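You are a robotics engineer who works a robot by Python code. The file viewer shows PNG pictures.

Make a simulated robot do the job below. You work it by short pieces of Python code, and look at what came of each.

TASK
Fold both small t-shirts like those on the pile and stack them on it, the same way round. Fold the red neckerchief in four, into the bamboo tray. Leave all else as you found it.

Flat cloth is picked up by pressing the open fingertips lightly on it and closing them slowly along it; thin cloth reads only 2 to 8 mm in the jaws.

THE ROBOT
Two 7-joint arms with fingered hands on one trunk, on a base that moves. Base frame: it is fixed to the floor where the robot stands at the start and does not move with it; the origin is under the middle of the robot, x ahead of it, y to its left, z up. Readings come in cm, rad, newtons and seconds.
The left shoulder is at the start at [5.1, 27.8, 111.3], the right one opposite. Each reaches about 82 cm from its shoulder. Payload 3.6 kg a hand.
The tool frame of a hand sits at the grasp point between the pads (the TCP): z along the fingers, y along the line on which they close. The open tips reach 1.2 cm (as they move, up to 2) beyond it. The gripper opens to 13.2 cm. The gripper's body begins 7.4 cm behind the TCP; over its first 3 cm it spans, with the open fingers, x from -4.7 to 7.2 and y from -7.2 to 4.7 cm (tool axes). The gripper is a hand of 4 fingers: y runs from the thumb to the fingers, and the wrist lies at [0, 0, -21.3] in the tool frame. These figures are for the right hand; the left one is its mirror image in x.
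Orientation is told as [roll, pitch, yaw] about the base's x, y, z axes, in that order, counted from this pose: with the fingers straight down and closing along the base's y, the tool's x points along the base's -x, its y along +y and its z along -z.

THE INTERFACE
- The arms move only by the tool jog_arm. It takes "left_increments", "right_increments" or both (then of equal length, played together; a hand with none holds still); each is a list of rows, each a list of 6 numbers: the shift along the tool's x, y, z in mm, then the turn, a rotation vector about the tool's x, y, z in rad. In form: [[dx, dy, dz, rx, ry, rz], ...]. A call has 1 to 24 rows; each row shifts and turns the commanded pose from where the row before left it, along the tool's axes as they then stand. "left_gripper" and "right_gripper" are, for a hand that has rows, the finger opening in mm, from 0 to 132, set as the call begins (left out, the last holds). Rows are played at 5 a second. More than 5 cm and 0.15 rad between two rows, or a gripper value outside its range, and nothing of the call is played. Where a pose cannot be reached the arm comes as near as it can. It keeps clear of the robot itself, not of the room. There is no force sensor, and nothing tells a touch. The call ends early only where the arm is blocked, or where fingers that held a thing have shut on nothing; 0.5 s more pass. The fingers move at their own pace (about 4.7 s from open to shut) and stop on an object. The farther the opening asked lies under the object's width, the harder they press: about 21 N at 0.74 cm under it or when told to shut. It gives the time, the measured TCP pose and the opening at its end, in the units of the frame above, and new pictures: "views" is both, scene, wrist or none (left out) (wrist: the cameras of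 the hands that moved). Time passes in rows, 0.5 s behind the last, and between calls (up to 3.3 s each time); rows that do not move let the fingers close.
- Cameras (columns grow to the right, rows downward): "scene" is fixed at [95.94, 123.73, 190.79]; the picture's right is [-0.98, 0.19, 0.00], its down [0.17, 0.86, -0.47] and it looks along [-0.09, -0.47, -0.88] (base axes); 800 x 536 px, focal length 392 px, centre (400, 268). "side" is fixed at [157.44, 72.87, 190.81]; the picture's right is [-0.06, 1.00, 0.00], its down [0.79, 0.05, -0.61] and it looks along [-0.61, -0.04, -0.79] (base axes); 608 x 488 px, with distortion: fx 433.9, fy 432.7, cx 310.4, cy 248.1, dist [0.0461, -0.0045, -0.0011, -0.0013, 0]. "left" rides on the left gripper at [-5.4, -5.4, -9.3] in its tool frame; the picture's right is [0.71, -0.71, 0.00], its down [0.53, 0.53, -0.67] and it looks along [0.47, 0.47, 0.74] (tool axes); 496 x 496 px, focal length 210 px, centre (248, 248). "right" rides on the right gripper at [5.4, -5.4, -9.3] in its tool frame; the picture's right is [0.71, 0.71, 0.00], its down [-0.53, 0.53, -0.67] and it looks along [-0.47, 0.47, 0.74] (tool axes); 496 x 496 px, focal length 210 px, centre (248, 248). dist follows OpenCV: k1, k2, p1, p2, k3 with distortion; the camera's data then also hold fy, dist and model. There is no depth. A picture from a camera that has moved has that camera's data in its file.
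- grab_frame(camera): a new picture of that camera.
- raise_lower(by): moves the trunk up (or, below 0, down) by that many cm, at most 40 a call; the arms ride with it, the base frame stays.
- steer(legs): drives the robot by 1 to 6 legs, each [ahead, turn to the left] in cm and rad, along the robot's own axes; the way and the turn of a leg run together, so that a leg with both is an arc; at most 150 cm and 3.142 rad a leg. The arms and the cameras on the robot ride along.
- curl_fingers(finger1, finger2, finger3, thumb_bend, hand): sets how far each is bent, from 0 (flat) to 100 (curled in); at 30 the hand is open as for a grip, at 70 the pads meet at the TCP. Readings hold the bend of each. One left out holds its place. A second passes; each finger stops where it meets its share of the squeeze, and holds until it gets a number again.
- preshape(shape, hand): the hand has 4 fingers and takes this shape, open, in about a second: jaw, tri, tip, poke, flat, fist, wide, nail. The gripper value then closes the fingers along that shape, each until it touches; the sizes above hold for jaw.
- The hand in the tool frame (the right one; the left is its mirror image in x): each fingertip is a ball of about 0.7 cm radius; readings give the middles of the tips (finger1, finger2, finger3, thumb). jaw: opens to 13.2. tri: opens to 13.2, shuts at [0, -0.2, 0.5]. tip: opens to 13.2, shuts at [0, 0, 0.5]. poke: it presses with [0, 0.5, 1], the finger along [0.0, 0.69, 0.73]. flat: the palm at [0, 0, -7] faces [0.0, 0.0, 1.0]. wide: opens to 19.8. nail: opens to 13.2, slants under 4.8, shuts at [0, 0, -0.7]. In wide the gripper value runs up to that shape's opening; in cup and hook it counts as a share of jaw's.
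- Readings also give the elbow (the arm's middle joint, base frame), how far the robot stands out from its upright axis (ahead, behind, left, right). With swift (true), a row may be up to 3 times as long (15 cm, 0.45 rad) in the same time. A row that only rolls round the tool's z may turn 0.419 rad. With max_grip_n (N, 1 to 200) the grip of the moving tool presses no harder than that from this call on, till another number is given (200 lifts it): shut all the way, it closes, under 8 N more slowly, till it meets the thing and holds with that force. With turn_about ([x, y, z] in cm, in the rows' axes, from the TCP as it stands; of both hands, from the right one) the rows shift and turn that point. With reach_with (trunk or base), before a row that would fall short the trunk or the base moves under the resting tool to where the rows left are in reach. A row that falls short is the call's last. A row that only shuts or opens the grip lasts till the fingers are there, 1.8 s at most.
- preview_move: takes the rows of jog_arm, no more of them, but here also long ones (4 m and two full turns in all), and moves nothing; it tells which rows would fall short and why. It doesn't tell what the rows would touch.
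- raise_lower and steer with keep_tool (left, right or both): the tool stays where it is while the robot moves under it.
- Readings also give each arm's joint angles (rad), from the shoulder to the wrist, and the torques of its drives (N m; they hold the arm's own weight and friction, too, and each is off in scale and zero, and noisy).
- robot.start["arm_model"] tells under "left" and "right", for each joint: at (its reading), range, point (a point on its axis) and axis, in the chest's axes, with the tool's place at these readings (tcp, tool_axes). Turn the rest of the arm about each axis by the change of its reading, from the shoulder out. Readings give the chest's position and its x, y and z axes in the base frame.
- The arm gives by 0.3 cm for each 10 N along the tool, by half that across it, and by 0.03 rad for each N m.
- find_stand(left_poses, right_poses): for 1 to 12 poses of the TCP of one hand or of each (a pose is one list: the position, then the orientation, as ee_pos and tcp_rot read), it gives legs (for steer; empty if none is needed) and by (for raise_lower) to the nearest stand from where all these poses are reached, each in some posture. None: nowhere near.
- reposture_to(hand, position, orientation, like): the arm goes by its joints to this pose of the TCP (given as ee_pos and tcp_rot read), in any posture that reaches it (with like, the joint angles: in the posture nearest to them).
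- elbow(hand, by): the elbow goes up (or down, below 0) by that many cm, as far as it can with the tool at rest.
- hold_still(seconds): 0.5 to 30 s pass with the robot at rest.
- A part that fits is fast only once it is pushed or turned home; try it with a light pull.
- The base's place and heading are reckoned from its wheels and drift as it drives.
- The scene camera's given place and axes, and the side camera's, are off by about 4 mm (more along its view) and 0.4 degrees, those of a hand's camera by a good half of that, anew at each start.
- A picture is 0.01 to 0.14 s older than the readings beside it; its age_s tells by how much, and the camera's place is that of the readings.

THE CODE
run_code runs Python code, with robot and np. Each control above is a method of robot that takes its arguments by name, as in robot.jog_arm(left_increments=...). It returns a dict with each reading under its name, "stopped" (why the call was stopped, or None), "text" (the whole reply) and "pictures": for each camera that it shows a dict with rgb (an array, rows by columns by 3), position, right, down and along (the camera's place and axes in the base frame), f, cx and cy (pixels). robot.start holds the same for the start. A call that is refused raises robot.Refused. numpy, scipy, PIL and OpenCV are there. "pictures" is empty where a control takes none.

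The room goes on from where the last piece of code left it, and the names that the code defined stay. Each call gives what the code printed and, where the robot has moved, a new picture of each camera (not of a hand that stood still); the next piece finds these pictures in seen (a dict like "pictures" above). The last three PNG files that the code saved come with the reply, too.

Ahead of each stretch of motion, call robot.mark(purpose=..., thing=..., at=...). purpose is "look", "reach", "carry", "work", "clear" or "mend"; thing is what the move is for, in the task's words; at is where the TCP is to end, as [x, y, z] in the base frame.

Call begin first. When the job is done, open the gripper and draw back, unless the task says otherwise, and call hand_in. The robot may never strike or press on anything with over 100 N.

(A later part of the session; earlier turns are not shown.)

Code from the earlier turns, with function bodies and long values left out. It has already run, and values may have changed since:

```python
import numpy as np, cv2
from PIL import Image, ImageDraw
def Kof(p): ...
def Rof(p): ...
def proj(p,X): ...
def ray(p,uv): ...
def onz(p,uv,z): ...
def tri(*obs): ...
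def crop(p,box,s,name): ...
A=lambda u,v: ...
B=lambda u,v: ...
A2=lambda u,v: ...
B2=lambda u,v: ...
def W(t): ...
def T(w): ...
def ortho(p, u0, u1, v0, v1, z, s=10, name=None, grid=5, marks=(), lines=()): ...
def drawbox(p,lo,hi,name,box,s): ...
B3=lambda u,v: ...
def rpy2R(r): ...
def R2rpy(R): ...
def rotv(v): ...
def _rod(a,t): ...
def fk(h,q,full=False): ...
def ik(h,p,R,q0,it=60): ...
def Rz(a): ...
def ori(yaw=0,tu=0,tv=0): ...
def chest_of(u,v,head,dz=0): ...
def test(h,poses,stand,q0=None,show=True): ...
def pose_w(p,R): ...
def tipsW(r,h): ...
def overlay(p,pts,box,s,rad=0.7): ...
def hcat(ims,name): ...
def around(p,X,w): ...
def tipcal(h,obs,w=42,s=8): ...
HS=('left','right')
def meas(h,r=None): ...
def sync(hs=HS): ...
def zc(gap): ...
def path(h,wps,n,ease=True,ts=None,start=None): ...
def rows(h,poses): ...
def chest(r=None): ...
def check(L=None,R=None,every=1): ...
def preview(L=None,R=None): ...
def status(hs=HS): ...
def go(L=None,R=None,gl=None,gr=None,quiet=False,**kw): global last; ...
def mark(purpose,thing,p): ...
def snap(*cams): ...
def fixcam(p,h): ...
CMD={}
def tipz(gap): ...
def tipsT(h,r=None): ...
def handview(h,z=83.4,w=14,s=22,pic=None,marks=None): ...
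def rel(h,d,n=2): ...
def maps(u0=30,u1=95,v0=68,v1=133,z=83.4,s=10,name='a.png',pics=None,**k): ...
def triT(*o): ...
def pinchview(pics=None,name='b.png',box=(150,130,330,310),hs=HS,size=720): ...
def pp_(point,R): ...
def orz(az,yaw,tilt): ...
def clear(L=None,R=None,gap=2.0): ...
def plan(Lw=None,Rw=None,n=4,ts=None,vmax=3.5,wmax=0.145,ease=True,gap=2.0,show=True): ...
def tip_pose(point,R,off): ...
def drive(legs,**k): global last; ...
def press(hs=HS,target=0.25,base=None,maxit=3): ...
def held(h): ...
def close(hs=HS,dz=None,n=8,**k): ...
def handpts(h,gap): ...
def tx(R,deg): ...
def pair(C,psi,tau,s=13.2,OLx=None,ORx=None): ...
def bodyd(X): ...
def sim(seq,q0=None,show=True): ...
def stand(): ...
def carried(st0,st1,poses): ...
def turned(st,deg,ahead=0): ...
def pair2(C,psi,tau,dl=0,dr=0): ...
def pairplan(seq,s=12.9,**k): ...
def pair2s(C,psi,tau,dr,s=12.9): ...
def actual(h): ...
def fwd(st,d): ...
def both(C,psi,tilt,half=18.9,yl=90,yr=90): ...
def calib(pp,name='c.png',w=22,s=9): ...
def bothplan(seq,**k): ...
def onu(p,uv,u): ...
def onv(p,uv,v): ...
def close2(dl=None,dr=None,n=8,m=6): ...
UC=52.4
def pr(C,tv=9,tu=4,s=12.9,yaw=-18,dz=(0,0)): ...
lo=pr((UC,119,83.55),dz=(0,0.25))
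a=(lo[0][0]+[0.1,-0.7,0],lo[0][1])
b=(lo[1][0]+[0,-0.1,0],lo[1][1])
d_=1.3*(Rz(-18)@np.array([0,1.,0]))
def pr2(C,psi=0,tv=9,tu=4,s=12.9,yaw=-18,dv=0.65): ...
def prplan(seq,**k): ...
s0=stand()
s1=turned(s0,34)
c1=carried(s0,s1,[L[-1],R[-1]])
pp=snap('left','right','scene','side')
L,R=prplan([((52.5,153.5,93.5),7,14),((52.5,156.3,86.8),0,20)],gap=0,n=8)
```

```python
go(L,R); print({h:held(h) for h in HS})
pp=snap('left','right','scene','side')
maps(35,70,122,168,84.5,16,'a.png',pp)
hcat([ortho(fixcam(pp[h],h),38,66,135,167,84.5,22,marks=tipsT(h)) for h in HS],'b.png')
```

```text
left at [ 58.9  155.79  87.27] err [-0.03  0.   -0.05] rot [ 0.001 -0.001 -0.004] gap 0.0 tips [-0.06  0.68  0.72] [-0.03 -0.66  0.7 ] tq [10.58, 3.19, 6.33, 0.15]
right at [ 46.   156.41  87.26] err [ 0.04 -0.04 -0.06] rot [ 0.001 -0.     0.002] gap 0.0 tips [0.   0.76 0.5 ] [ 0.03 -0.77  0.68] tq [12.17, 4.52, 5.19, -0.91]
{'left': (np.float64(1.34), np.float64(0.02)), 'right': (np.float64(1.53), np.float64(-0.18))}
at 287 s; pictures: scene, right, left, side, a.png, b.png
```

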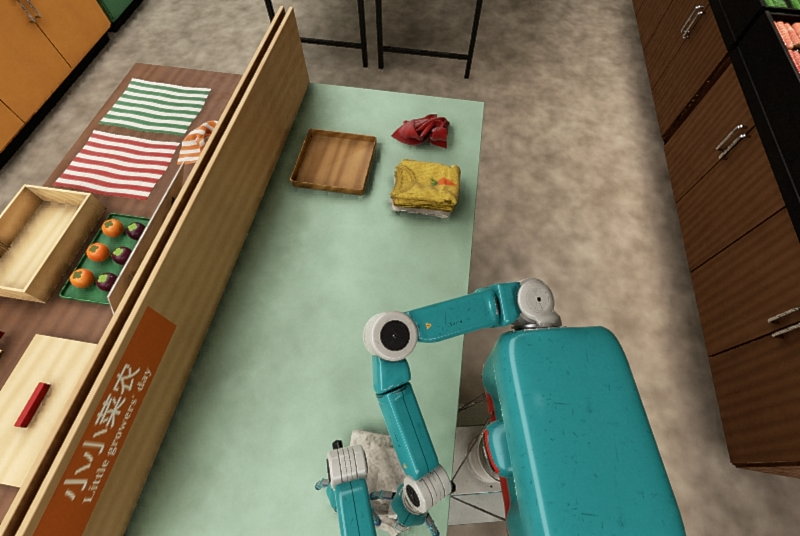

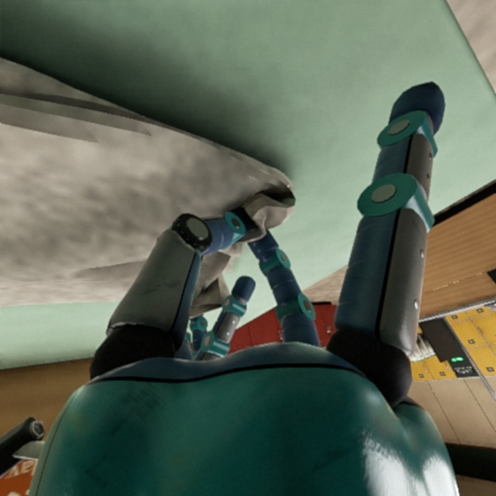

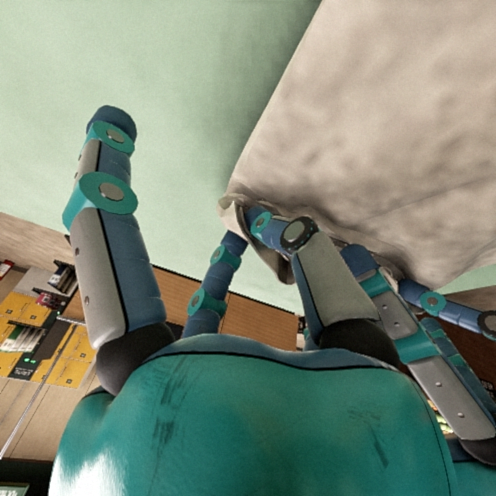

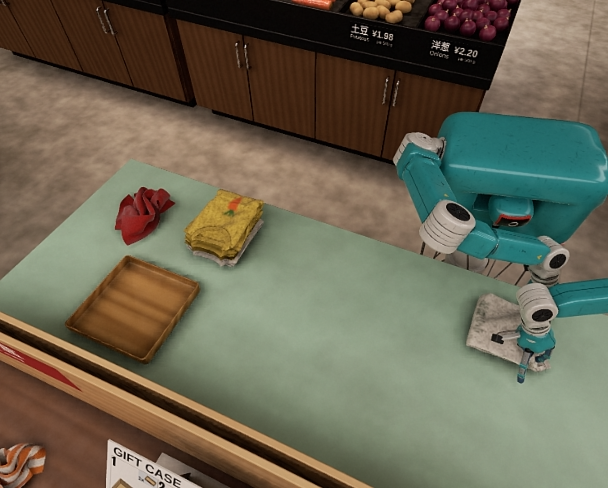

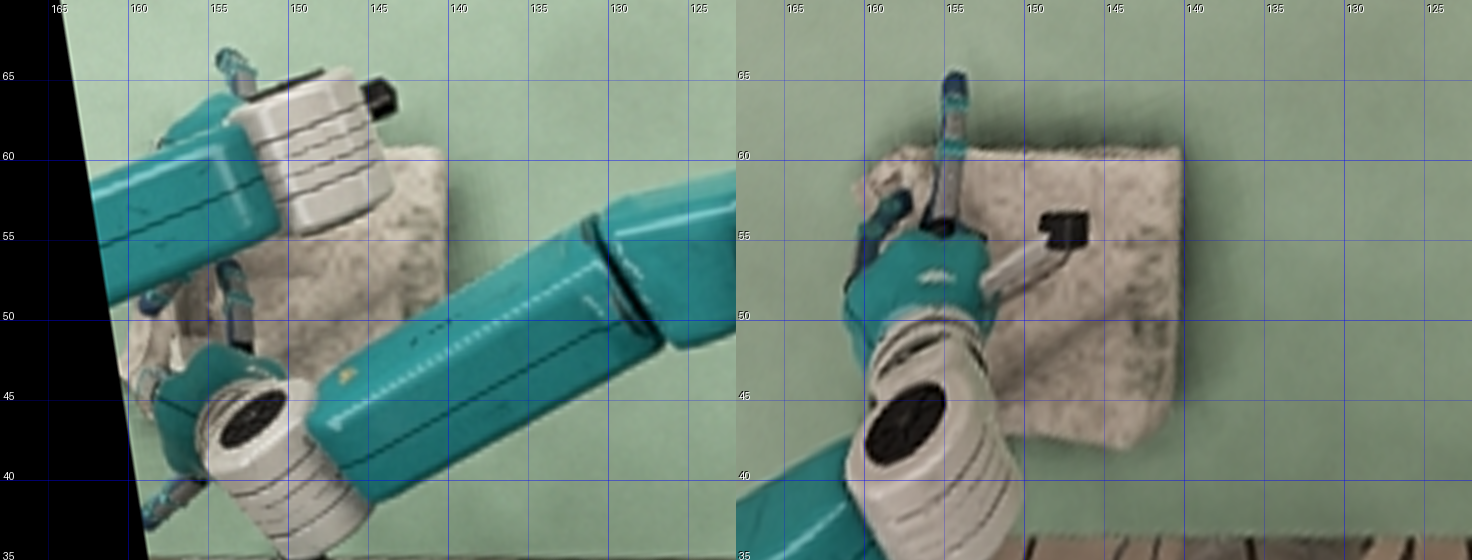

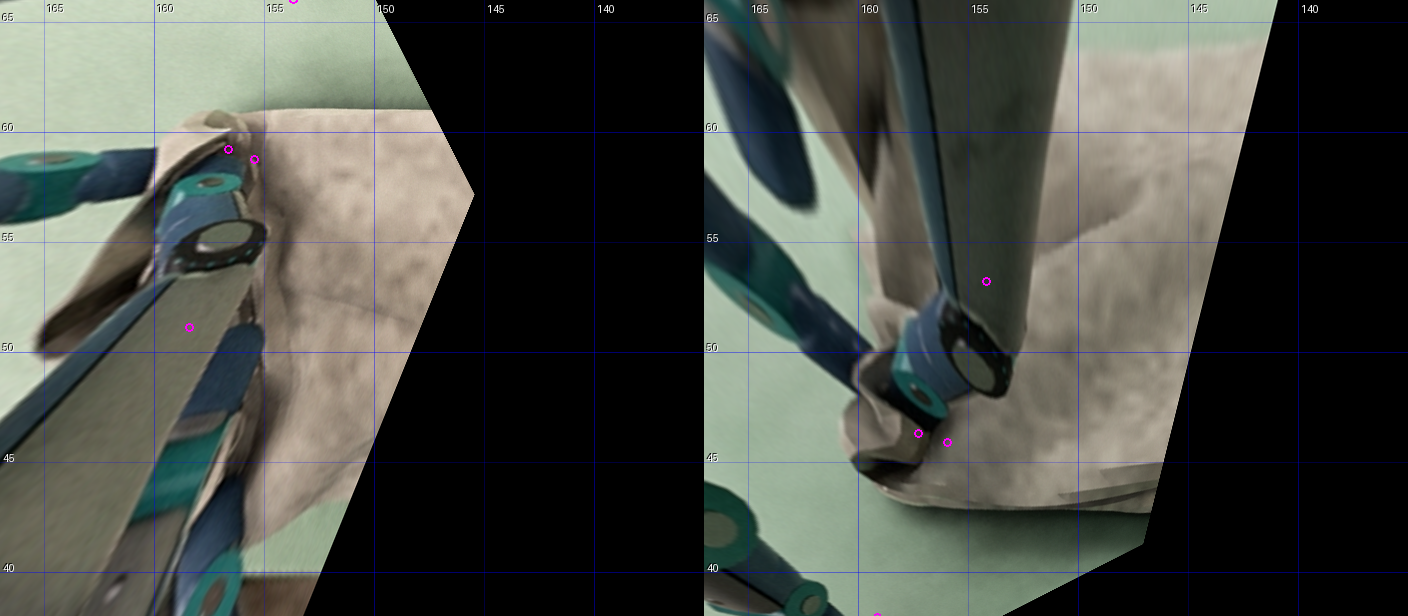

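```python
tl=tipsT('left')[3]; tr=tipsT('right')[3]; print(tl,tr)
TH_=(0,-2.4,.55)
e=pr2((52.5,158,86.5),0,8)
a=tip_pose(tl+[0,0.2,-0.2],e[0][1],TH_); b=tip_pose(tr+[0,0.2,-0.1],e[1][1],TH_)
L,R=plan([a],[b],n=5,gap=3.6,ease=False)
t=preview(L,R)
if 'every row is in reach' in t['text']:
    mark('clear','white t-shirt',a[0])
    go(L,R,gl=36,gr=36)
    pp=snap('left','right','scene','side')
    maps(35,70,122,168,84.5,16,'a.png',pp)
```

```text
[ 58.75482842 155.43710531  86.38575221] [ 45.87275603 155.94064599  86.35675473]
rows 5
left ik err max 0.00 qmin [ 1.58  0.47 -1.5   1.5  -1.65  1.55 -0.87] qmax [ 1.64  0.57 -1.43  1.51 -1.59  1.63 -0.75] step 0.4 cm 0.042 rad
right ik err max 0.00 qmin [ 1.86  0.09 -1.6   1.47  1.41 -1.18  0.73] qmax [ 1.87  0.2  -1.57  1.72  1.63 -1.05  0.95] step 0.4 cm 0.042 rad
left tips>table 2.55  rest>table 2.68 (row 4 pt 7) pile 72.2 tray 78.1
right tips>table 2.32  rest>table 2.50 (row 4 pt 6) pile 74.7 tray 85.4
hands apart 1.4 (np.int64(0), np.int64(8), np.int64(9))
every row is in reach
left fingertips at the last pose, as now bent (base frame): [[115.6, 125.4, 85.7], [110.1, 130.5, 86.0], [103.3, 135.0, 86.9], [109.3, 129.5, 85.8]]
right fingertips at the last pose, as now bent (base frame): [[91.2, 139.4, 85.8], [98.3, 134.7, 85.9], [103.8, 129.5, 86.5], [97.5, 133.6, 85.7]]
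left at [ 59.45 157.82  87.05] err [-0.06  0.01 -0.01] rot [-0.002  0.    -0.003] gap 3.74 tips [0.01 2.5  0.41] [-0.05 -2.47  0.56] tq [11.13, 2.49, 6.17, 0.08]
right at [ 46.55 158.32  87.16] err [ 0.02 -0.02  0.03] rot [-0.003  0.003  0.003] gap 3.56 tips [0.01 2.47 0.53] [ 0.   -2.47  0.56] tq [12.18, 4.13, 5.04, -2.14]
at 289 s; pictures: scene, right, left, side, a.png
```

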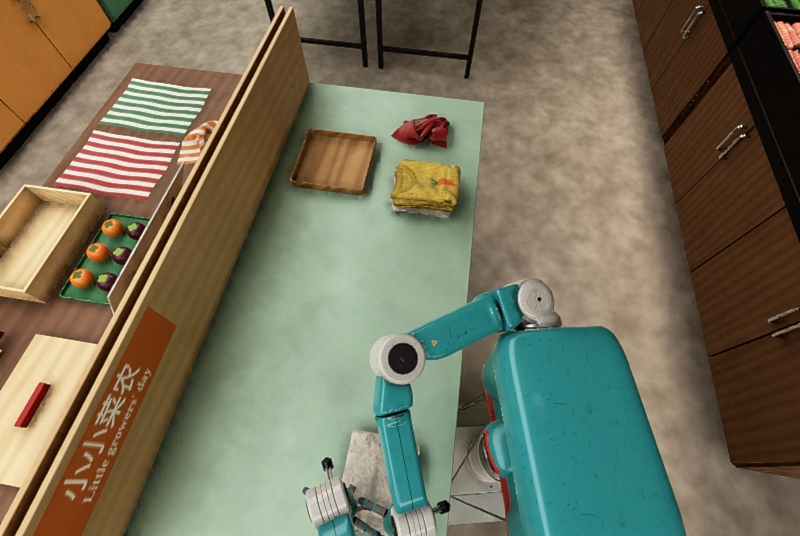

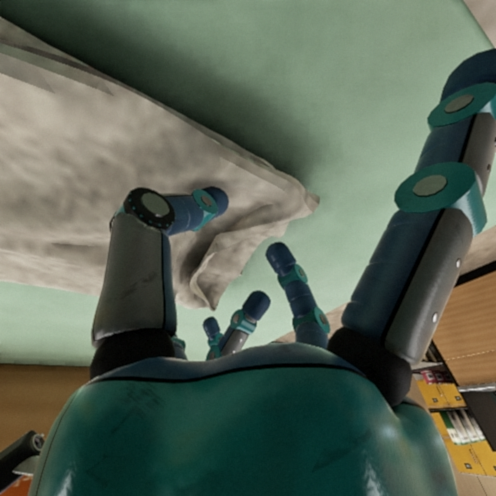

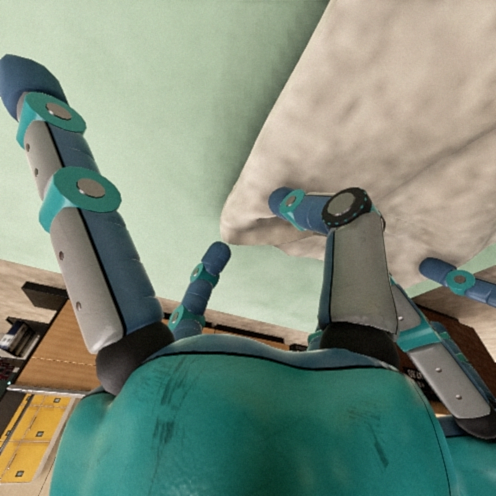

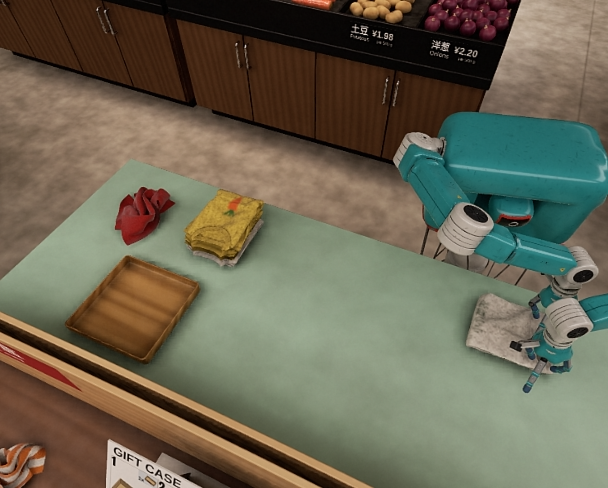

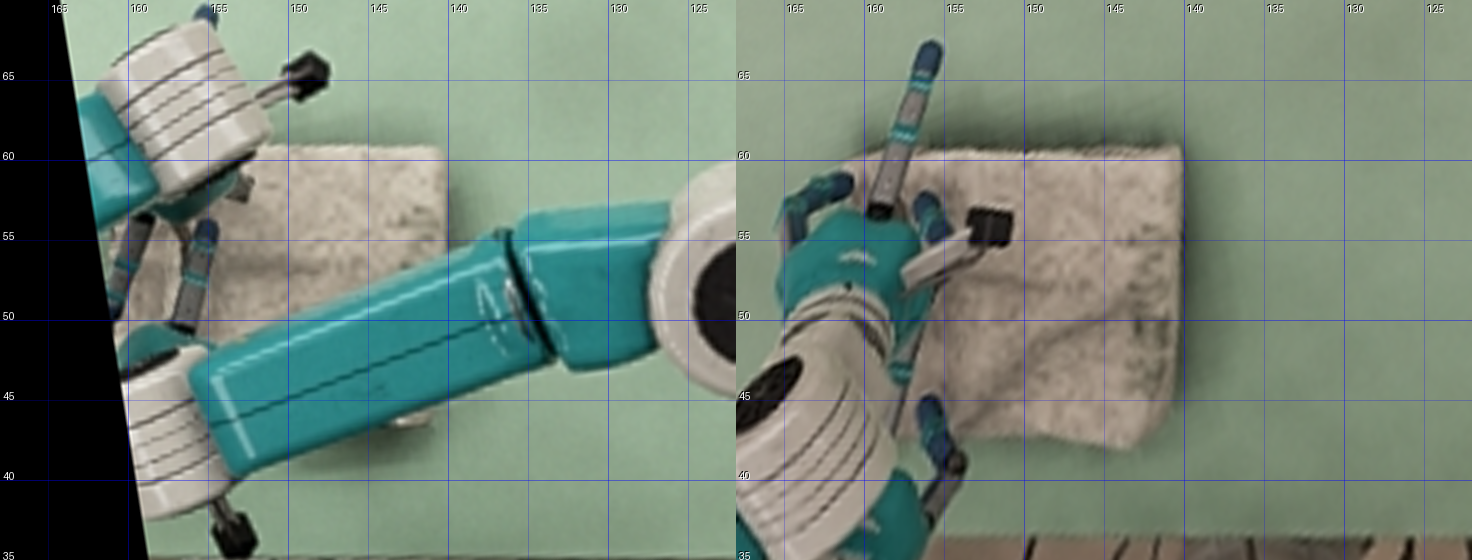

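```python
L,R=prplan([((53,157,90),1,8),((53,151,92.5),8,10)],gap=3.6,n=5)
t=preview(L,R)
if 'every row is in reach' in t['text']:
    mark('reach','white t-shirt',(58.5,141.5,85))
    go(L,R,quiet=True)
    drive([[0,float(np.radians(-13))]])
    pp=snap('left','right','scene','side')
    maps(35,70,122,168,84.5,16,'a.png',pp)
    hcat([ortho(fixcam(pp[h],h),38,66,133,165,84.5,22,marks=tipsT(h)) for h in HS],'b.png')
```

```text
rows 5
left ik err max 0.00 qmin [ 1.6   0.42 -1.42  1.38 -1.56  1.58 -0.86] qmax [ 1.71  0.57 -1.38  1.5  -1.49  1.67 -0.68] step 2.2 cm 0.049 rad
right ik err max 0.00 qmin [ 1.89  0.12 -1.54  1.5   1.63 -1.23  0.7 ] qmax [ 1.92  0.41 -1.49  1.88  1.67 -1.2   0.72] step 2.6 cm 0.047 rad
left tips>table 4.41  rest>table 4.36 (row 0 pt 7) pile 69.6 tray 75.7
right tips>table 4.44  rest>table 4.40 (row 0 pt 6) pile 70.7 tray 82.1
hands apart 1.4 (np.int64(3), np.int64(8), np.int64(9))
every row is in reach
left fingertips at the last pose, as now bent (base frame): [[115.8, 119.1, 92.8], [108.8, 126.3, 92.5], [99.3, 128.6, 93.9], [106.3, 122.0, 91.6]]
right fingertips at the last pose, as now bent (base frame): [[86.6, 131.4, 92.6], [96.3, 128.8, 92.2], [103.2, 121.7, 93.8], [93.9, 124.6, 91.2]]
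base [ 13.9 139.9] head -0.4 None chest z 109.69
left [ 61.71 141.83  93.02]
right [ 48.64 143.66  93.03]
at 292 s; pictures: scene, right, left, side, a.png, b.png
```

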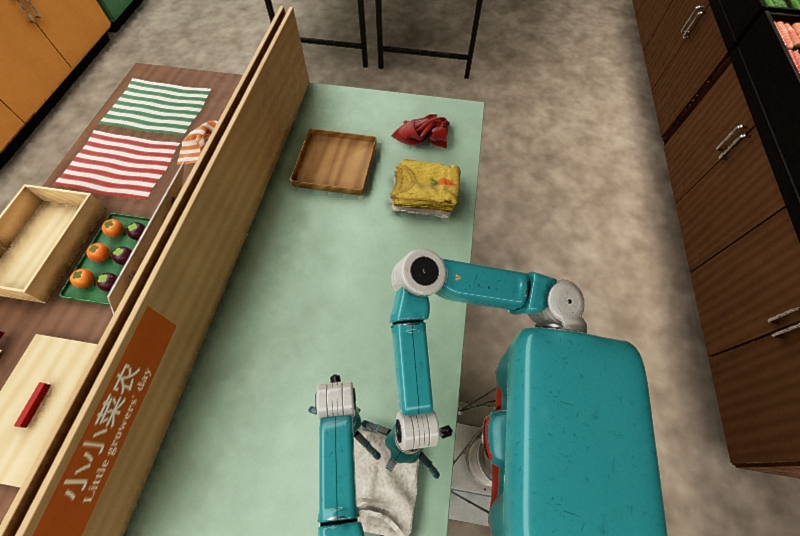

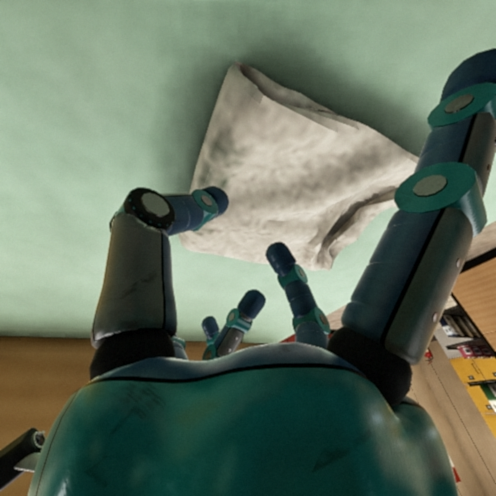

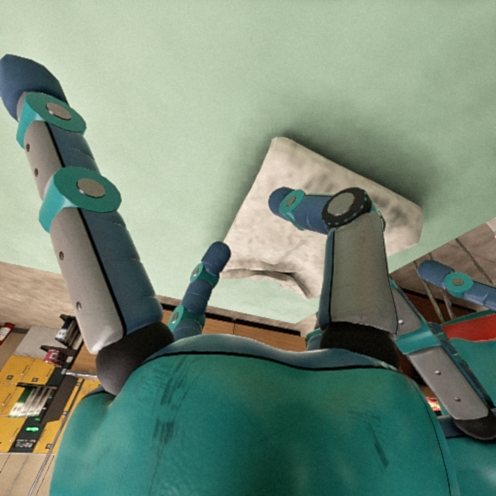

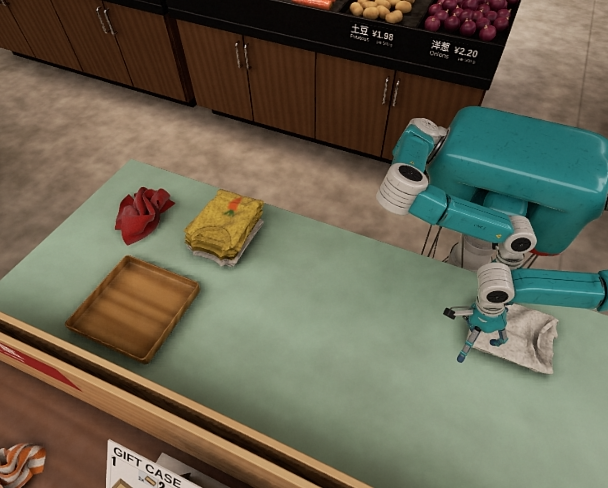

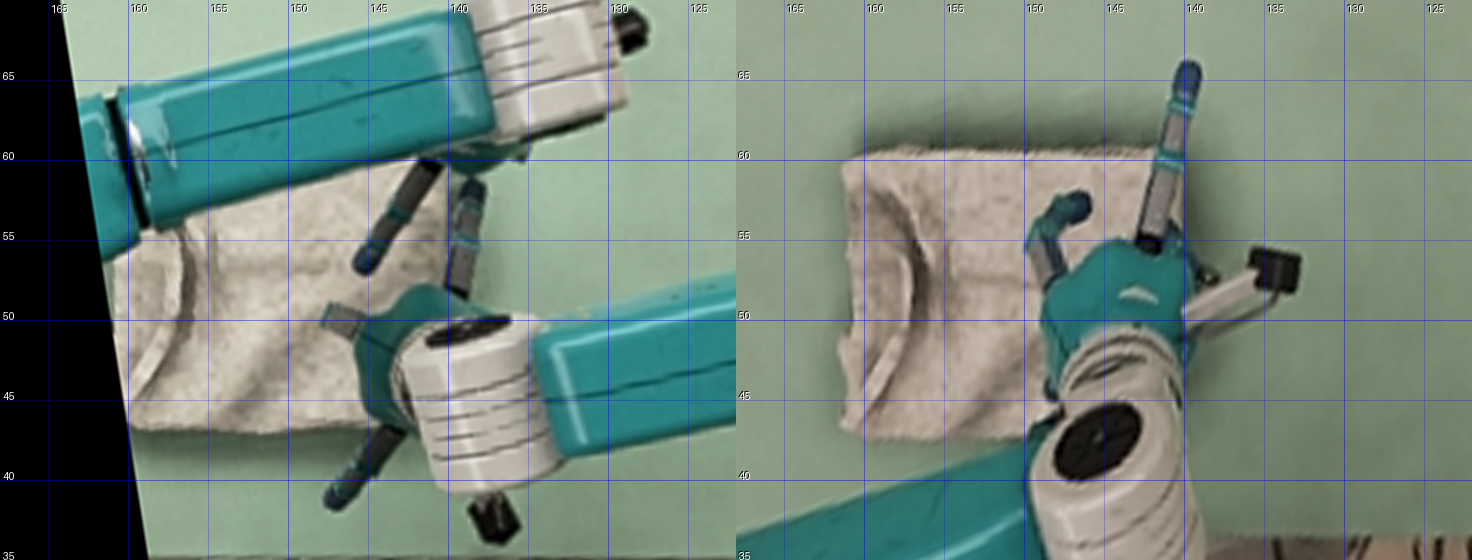

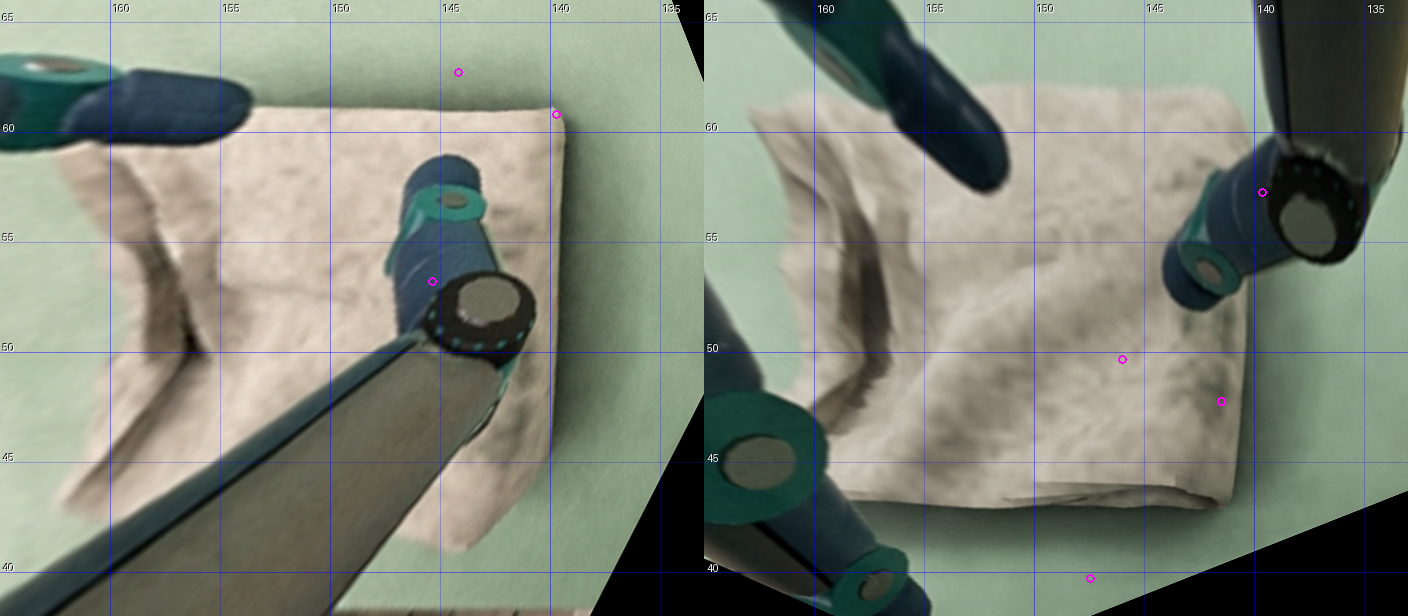

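```python
OA=Rz(-18)@ori(0,-4,12); OB=Rz(-18)@ori(0,4,12)
TH_=(0,-3.25,.55)
a=tip_pose((57.6,138.3,83.15),OA,TH_); b=tip_pose((44.9,139.5,83.35),OB,TH_)
print(a[0],b[0])
L,R=plan([(a[0]+[0.3,0,4],OA),(a[0]+[0,0,1.2],OA),a],[(b[0]+[0.3,0,4],OB),(b[0]+[0,0,1.2],OB),b],n=7,ts=[3,5,7],gap=5.2)
t=preview(L,R)
if 'every row is in reach' in t['text']:
    mark('reach','white t-shirt',a[0])
    go(L,R,gl=52,gr=52)
    for h in HS: print(h,tipsT(h).round(2)[[1,3]])
    pp=snap('left','right','scene','side')
    pinchview(pp,'b.png',box=(130,110,370,350))
```

```text
[ 58.60578757 141.19566895  84.36181381] [ 45.78833226 142.43383249  84.56181381]
rows 7
left ik err max 0.01 qmin [ 1.6   0.35 -1.49  1.41 -1.59  1.57 -0.62] qmax [ 1.7   0.41 -1.4   1.46 -1.5   1.66 -0.47] step 1.9 cm 0.039 rad
right ik err max 0.01 qmin [ 1.77  0.36 -1.64  1.93  1.35 -1.17  0.73] qmax [ 1.89  0.41 -1.51  2.02  1.59 -1.07  0.81] step 1.9 cm 0.042 rad
left tips>table -0.30  rest>table -0.01 (row 6 pt 7) pile 57.9 tray 63.8
right tips>table -0.35  rest>table -0.06 (row 6 pt 6) pile 62.0 tray 73.0
hands apart 0.8 (np.int64(4), np.int64(8), np.int64(9))
every row is in reach
left fingertips at the last pose, as now bent (base frame): [[110.7, 108.6, 84.1], [104.7, 116.7, 84.0], [95.9, 120.2, 85.1], [101.7, 112.9, 82.9]]
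right fingertips at the last pose, as now bent (base frame): [[84.0, 125.4, 84.1], [93.2, 121.5, 83.8], [98.9, 113.4, 85.3], [90.2, 117.7, 82.7]]
left at [ 58.53 141.15  84.56] err [-0.08 -0.04  0.2 ] rot [-0.003 -0.004 -0.003] gap 5.33 tips [0.03 3.3  0.49] [-0.06 -3.25  0.47] tq [9.37, 2.56, 4.91, 0.04]
right at [ 45.76 142.43  84.78] err [-0.03 -0.    0.22] rot [-0.003 -0.005 -0.003] gap 5.15 tips [0.   3.33 0.45] [ 0.03 -3.21  0.5 ] tq [10.84, 1.77, 4.47, -0.92]
left [[ 59.53 144.33  84.76]
 [ 57.57 138.22  83.43]]
right [[ 46.81 145.61  85.03]
 [ 44.85 139.54  83.63]]
at 294 s; pictures: scene, right, left, side, b.png
```

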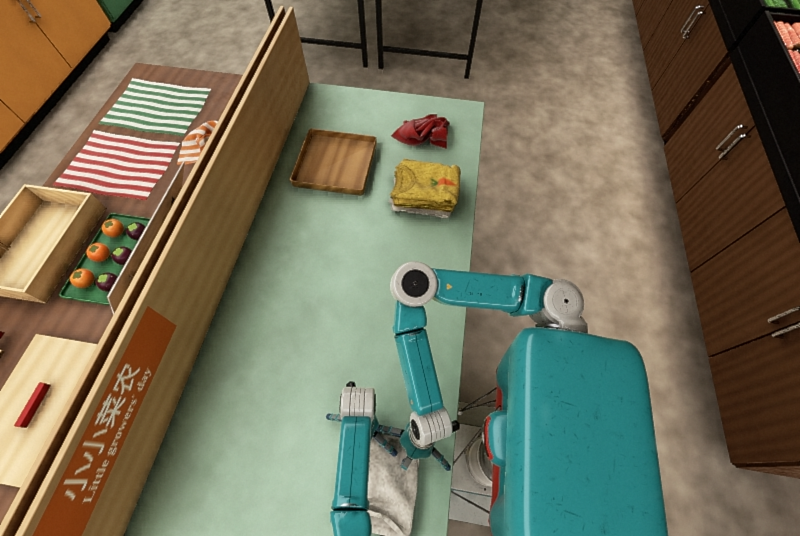

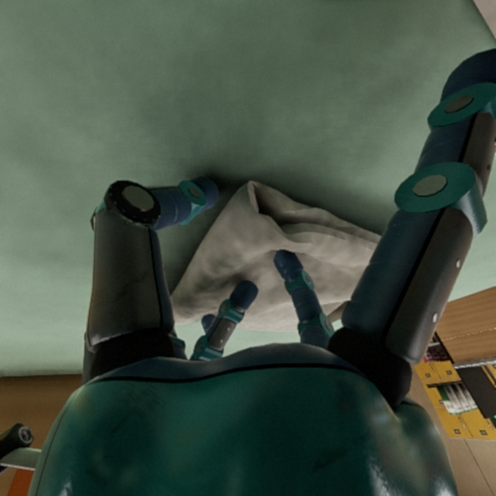

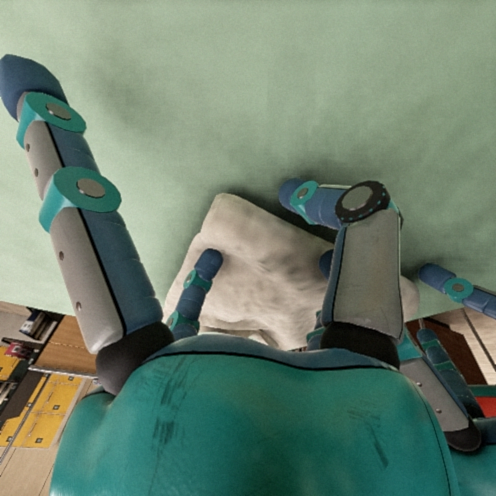

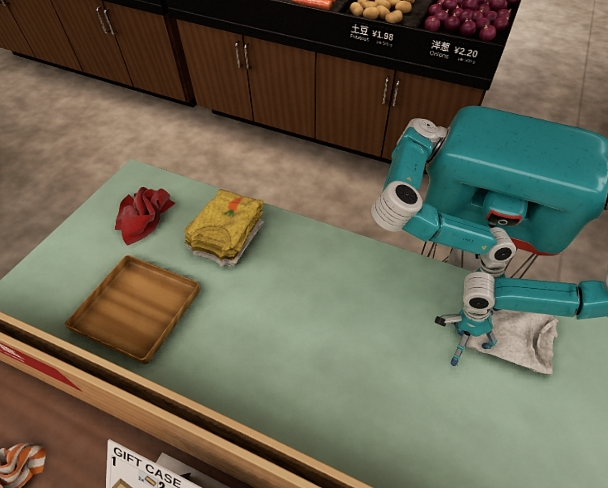

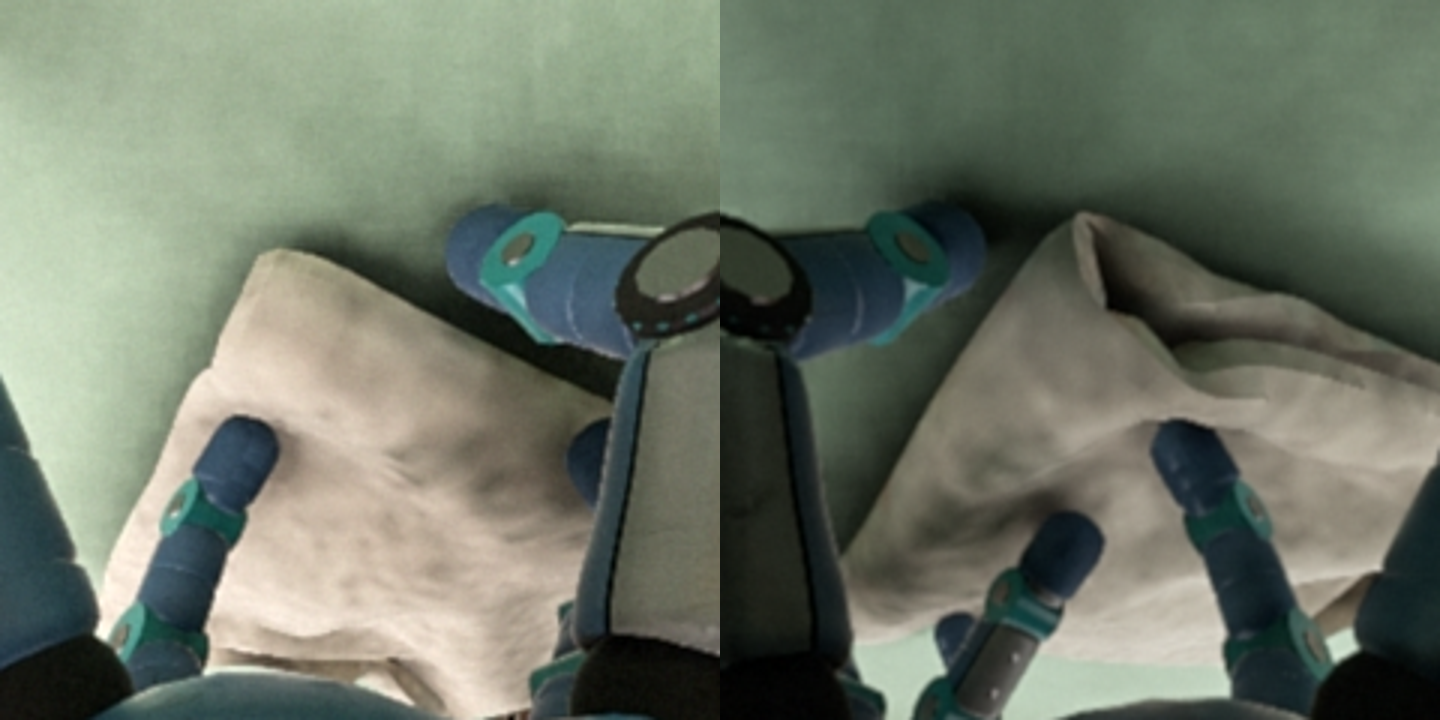

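```python
d_=0.8*(Rz(-18)@np.array([0,1.,0]))+[0,0,-0.15]
close2(d_,d_,n=11,m=9)
pp=snap('left','right','scene','side')
pinchview(pp,'b.png',box=(130,110,370,350))
maps(35,70,122,168,84.5,16,'a.png',pp)
for h in HS: print(h,tipsT(h).round(2)[[1,3]])
```

```text
left at [ 58.74 141.83  84.49] err [-0.11 -0.13  0.28] rot [-0.002 -0.004 -0.004] gap 0.32 tips [0.03 1.3  0.57] [ 0.06 -0.46  0.42] tq [9.4, 3.03, 4.41, 0.25]
right at [ 46.01 143.12  84.59] err [-0.03 -0.07  0.18] rot [-0.002 -0.003 -0.005] gap 0.43 tips [-0.01  1.45  0.56] [ 0.03 -0.2   0.55] tq [11.29, 2.35, 4.03, -0.99]
tips apart {'left': (np.float64(1.76), np.float64(0.15)), 'right': (np.float64(1.65), np.float64(0.01))}
left [[ 59.12 143.16  84.2 ]
 [ 58.54 141.51  83.99]]
right [[ 46.53 144.57  84.34]
 [ 46.   143.04  84.01]]
at 298 s; pictures: scene, right, left, side, b.png, a.png
```

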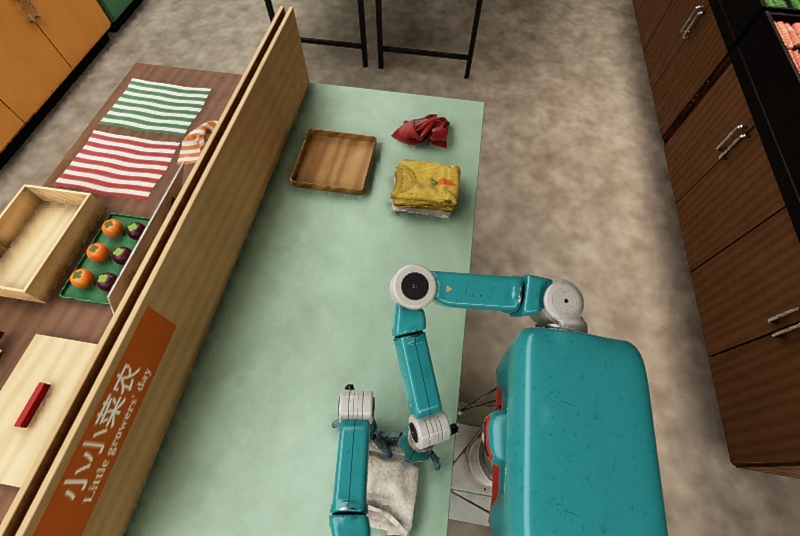

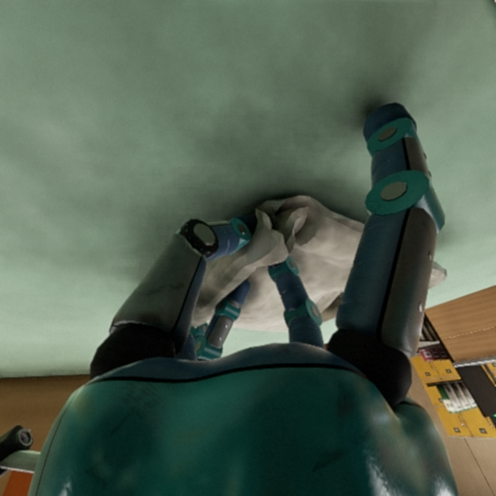

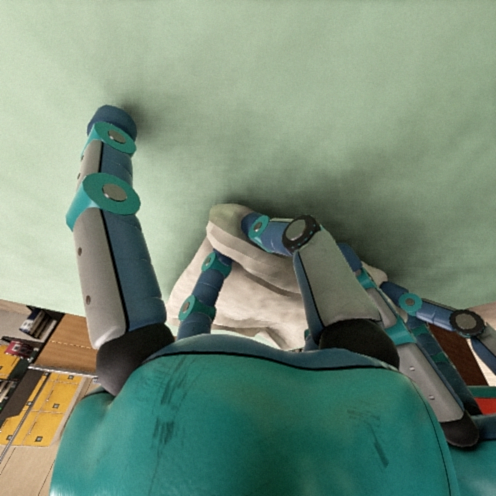

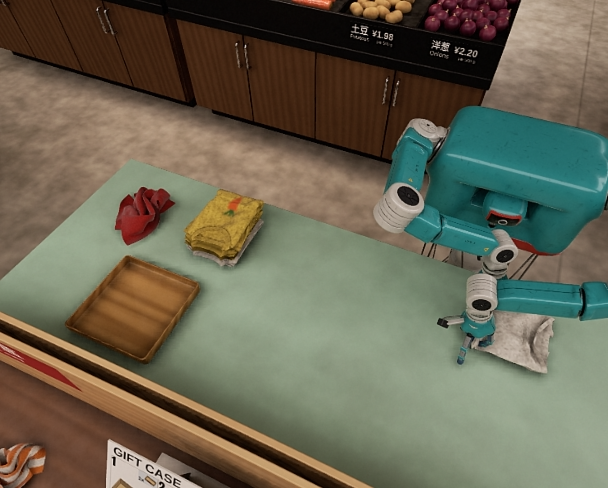

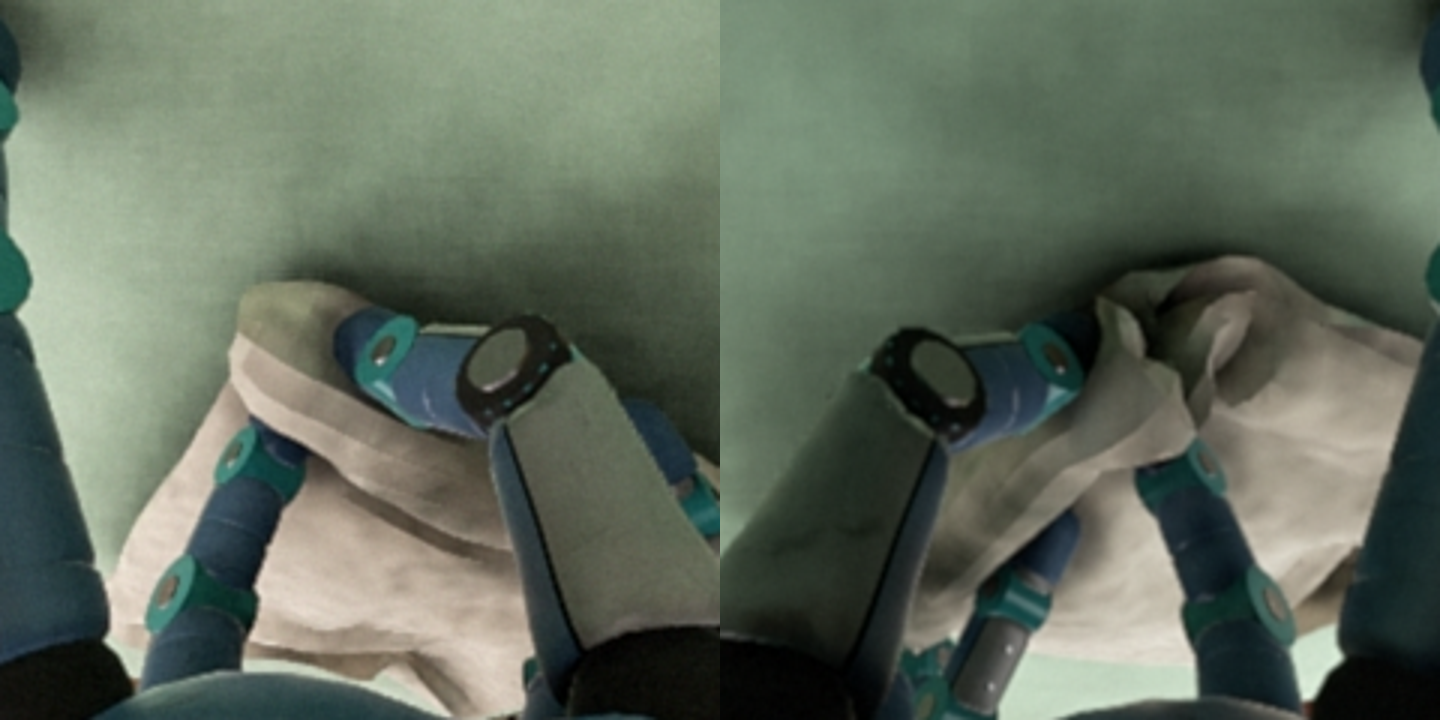

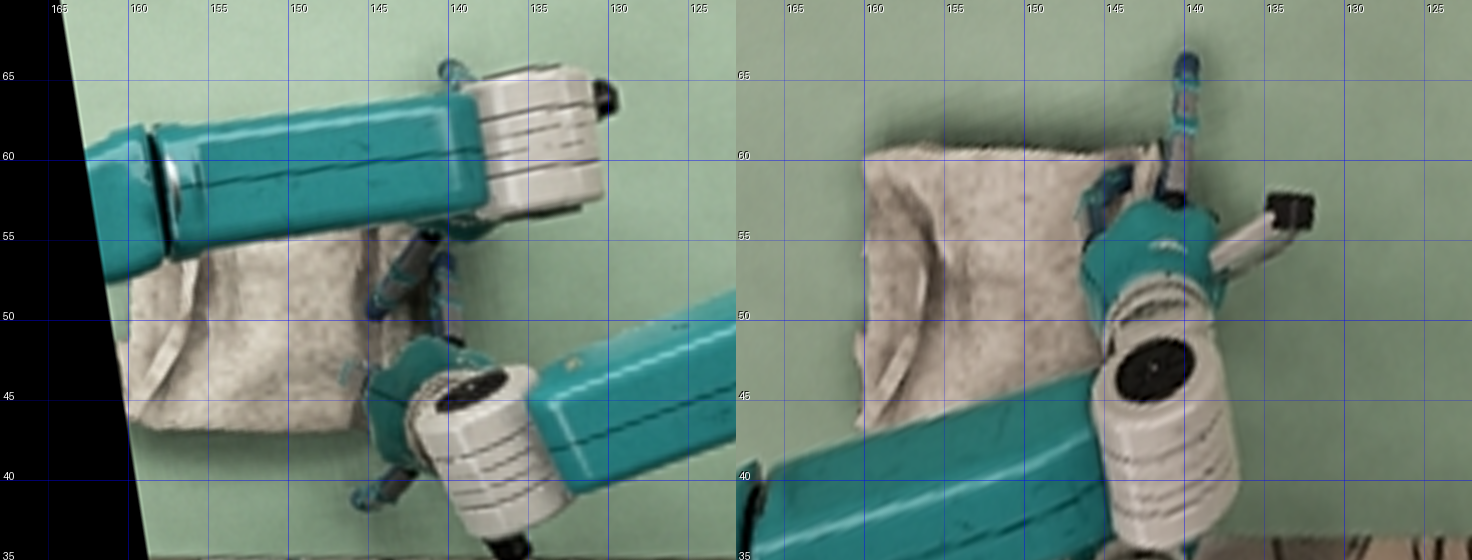

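```python
st=robot.start['pictures']
def lines_overlay(p,box,s,pose,items):
    im=Image.fromarray(p['rgb']).crop(box); im=im.resize((int(im.width*s),int(im.height*s)),Image.BICUBIC); d=ImageDraw.Draw(im)
    M=Rz(pose[2]); 
    for pts,col in items:
        q=(proj(p,W(np.array(pts,float)@M.T+[pose[0],pose[1],0]))-box[:2])*s
        d.line([tuple(x) for x in q],fill=col,width=1)
    return im
def rect(x0,x1,y,z): return [(x0,-y,z),(x1,-y,z),(x1,y,z),(x0,y,z),(x0,-y,z)]
it=[(rect(-15,15,15,82),(255,0,255)),(rect(-20,20,20,82),(255,255,0))]
hcat([lines_overlay(pp['side'],(400,170,600,330),4.5,stand(),it),lines_overlay(pp['scene'],(420,370,580,530),4.5,stand(),it)],'a.png')
hcat([Image.fromarray(st['scene']['rgb']).crop((420,0,800,300)).resize((950,750),Image.BICUBIC),Image.fromarray(st['side']['rgb']).crop((100,0,420,260)).resize((800,650),Image.BICUBIC)],'b.png')
hcat([Image.fromarray(pp['scene']['rgb']).crop((382,100,462,165)).resize((880,715),Image.BICUBIC),Image.fromarray(pp['side']['rgb']).crop((108,178,182,252)).resize((715,715),Image.BICUBIC)],'c.png')
```

```text
at 298 s; pictures: a.png, b.png, c.png
```

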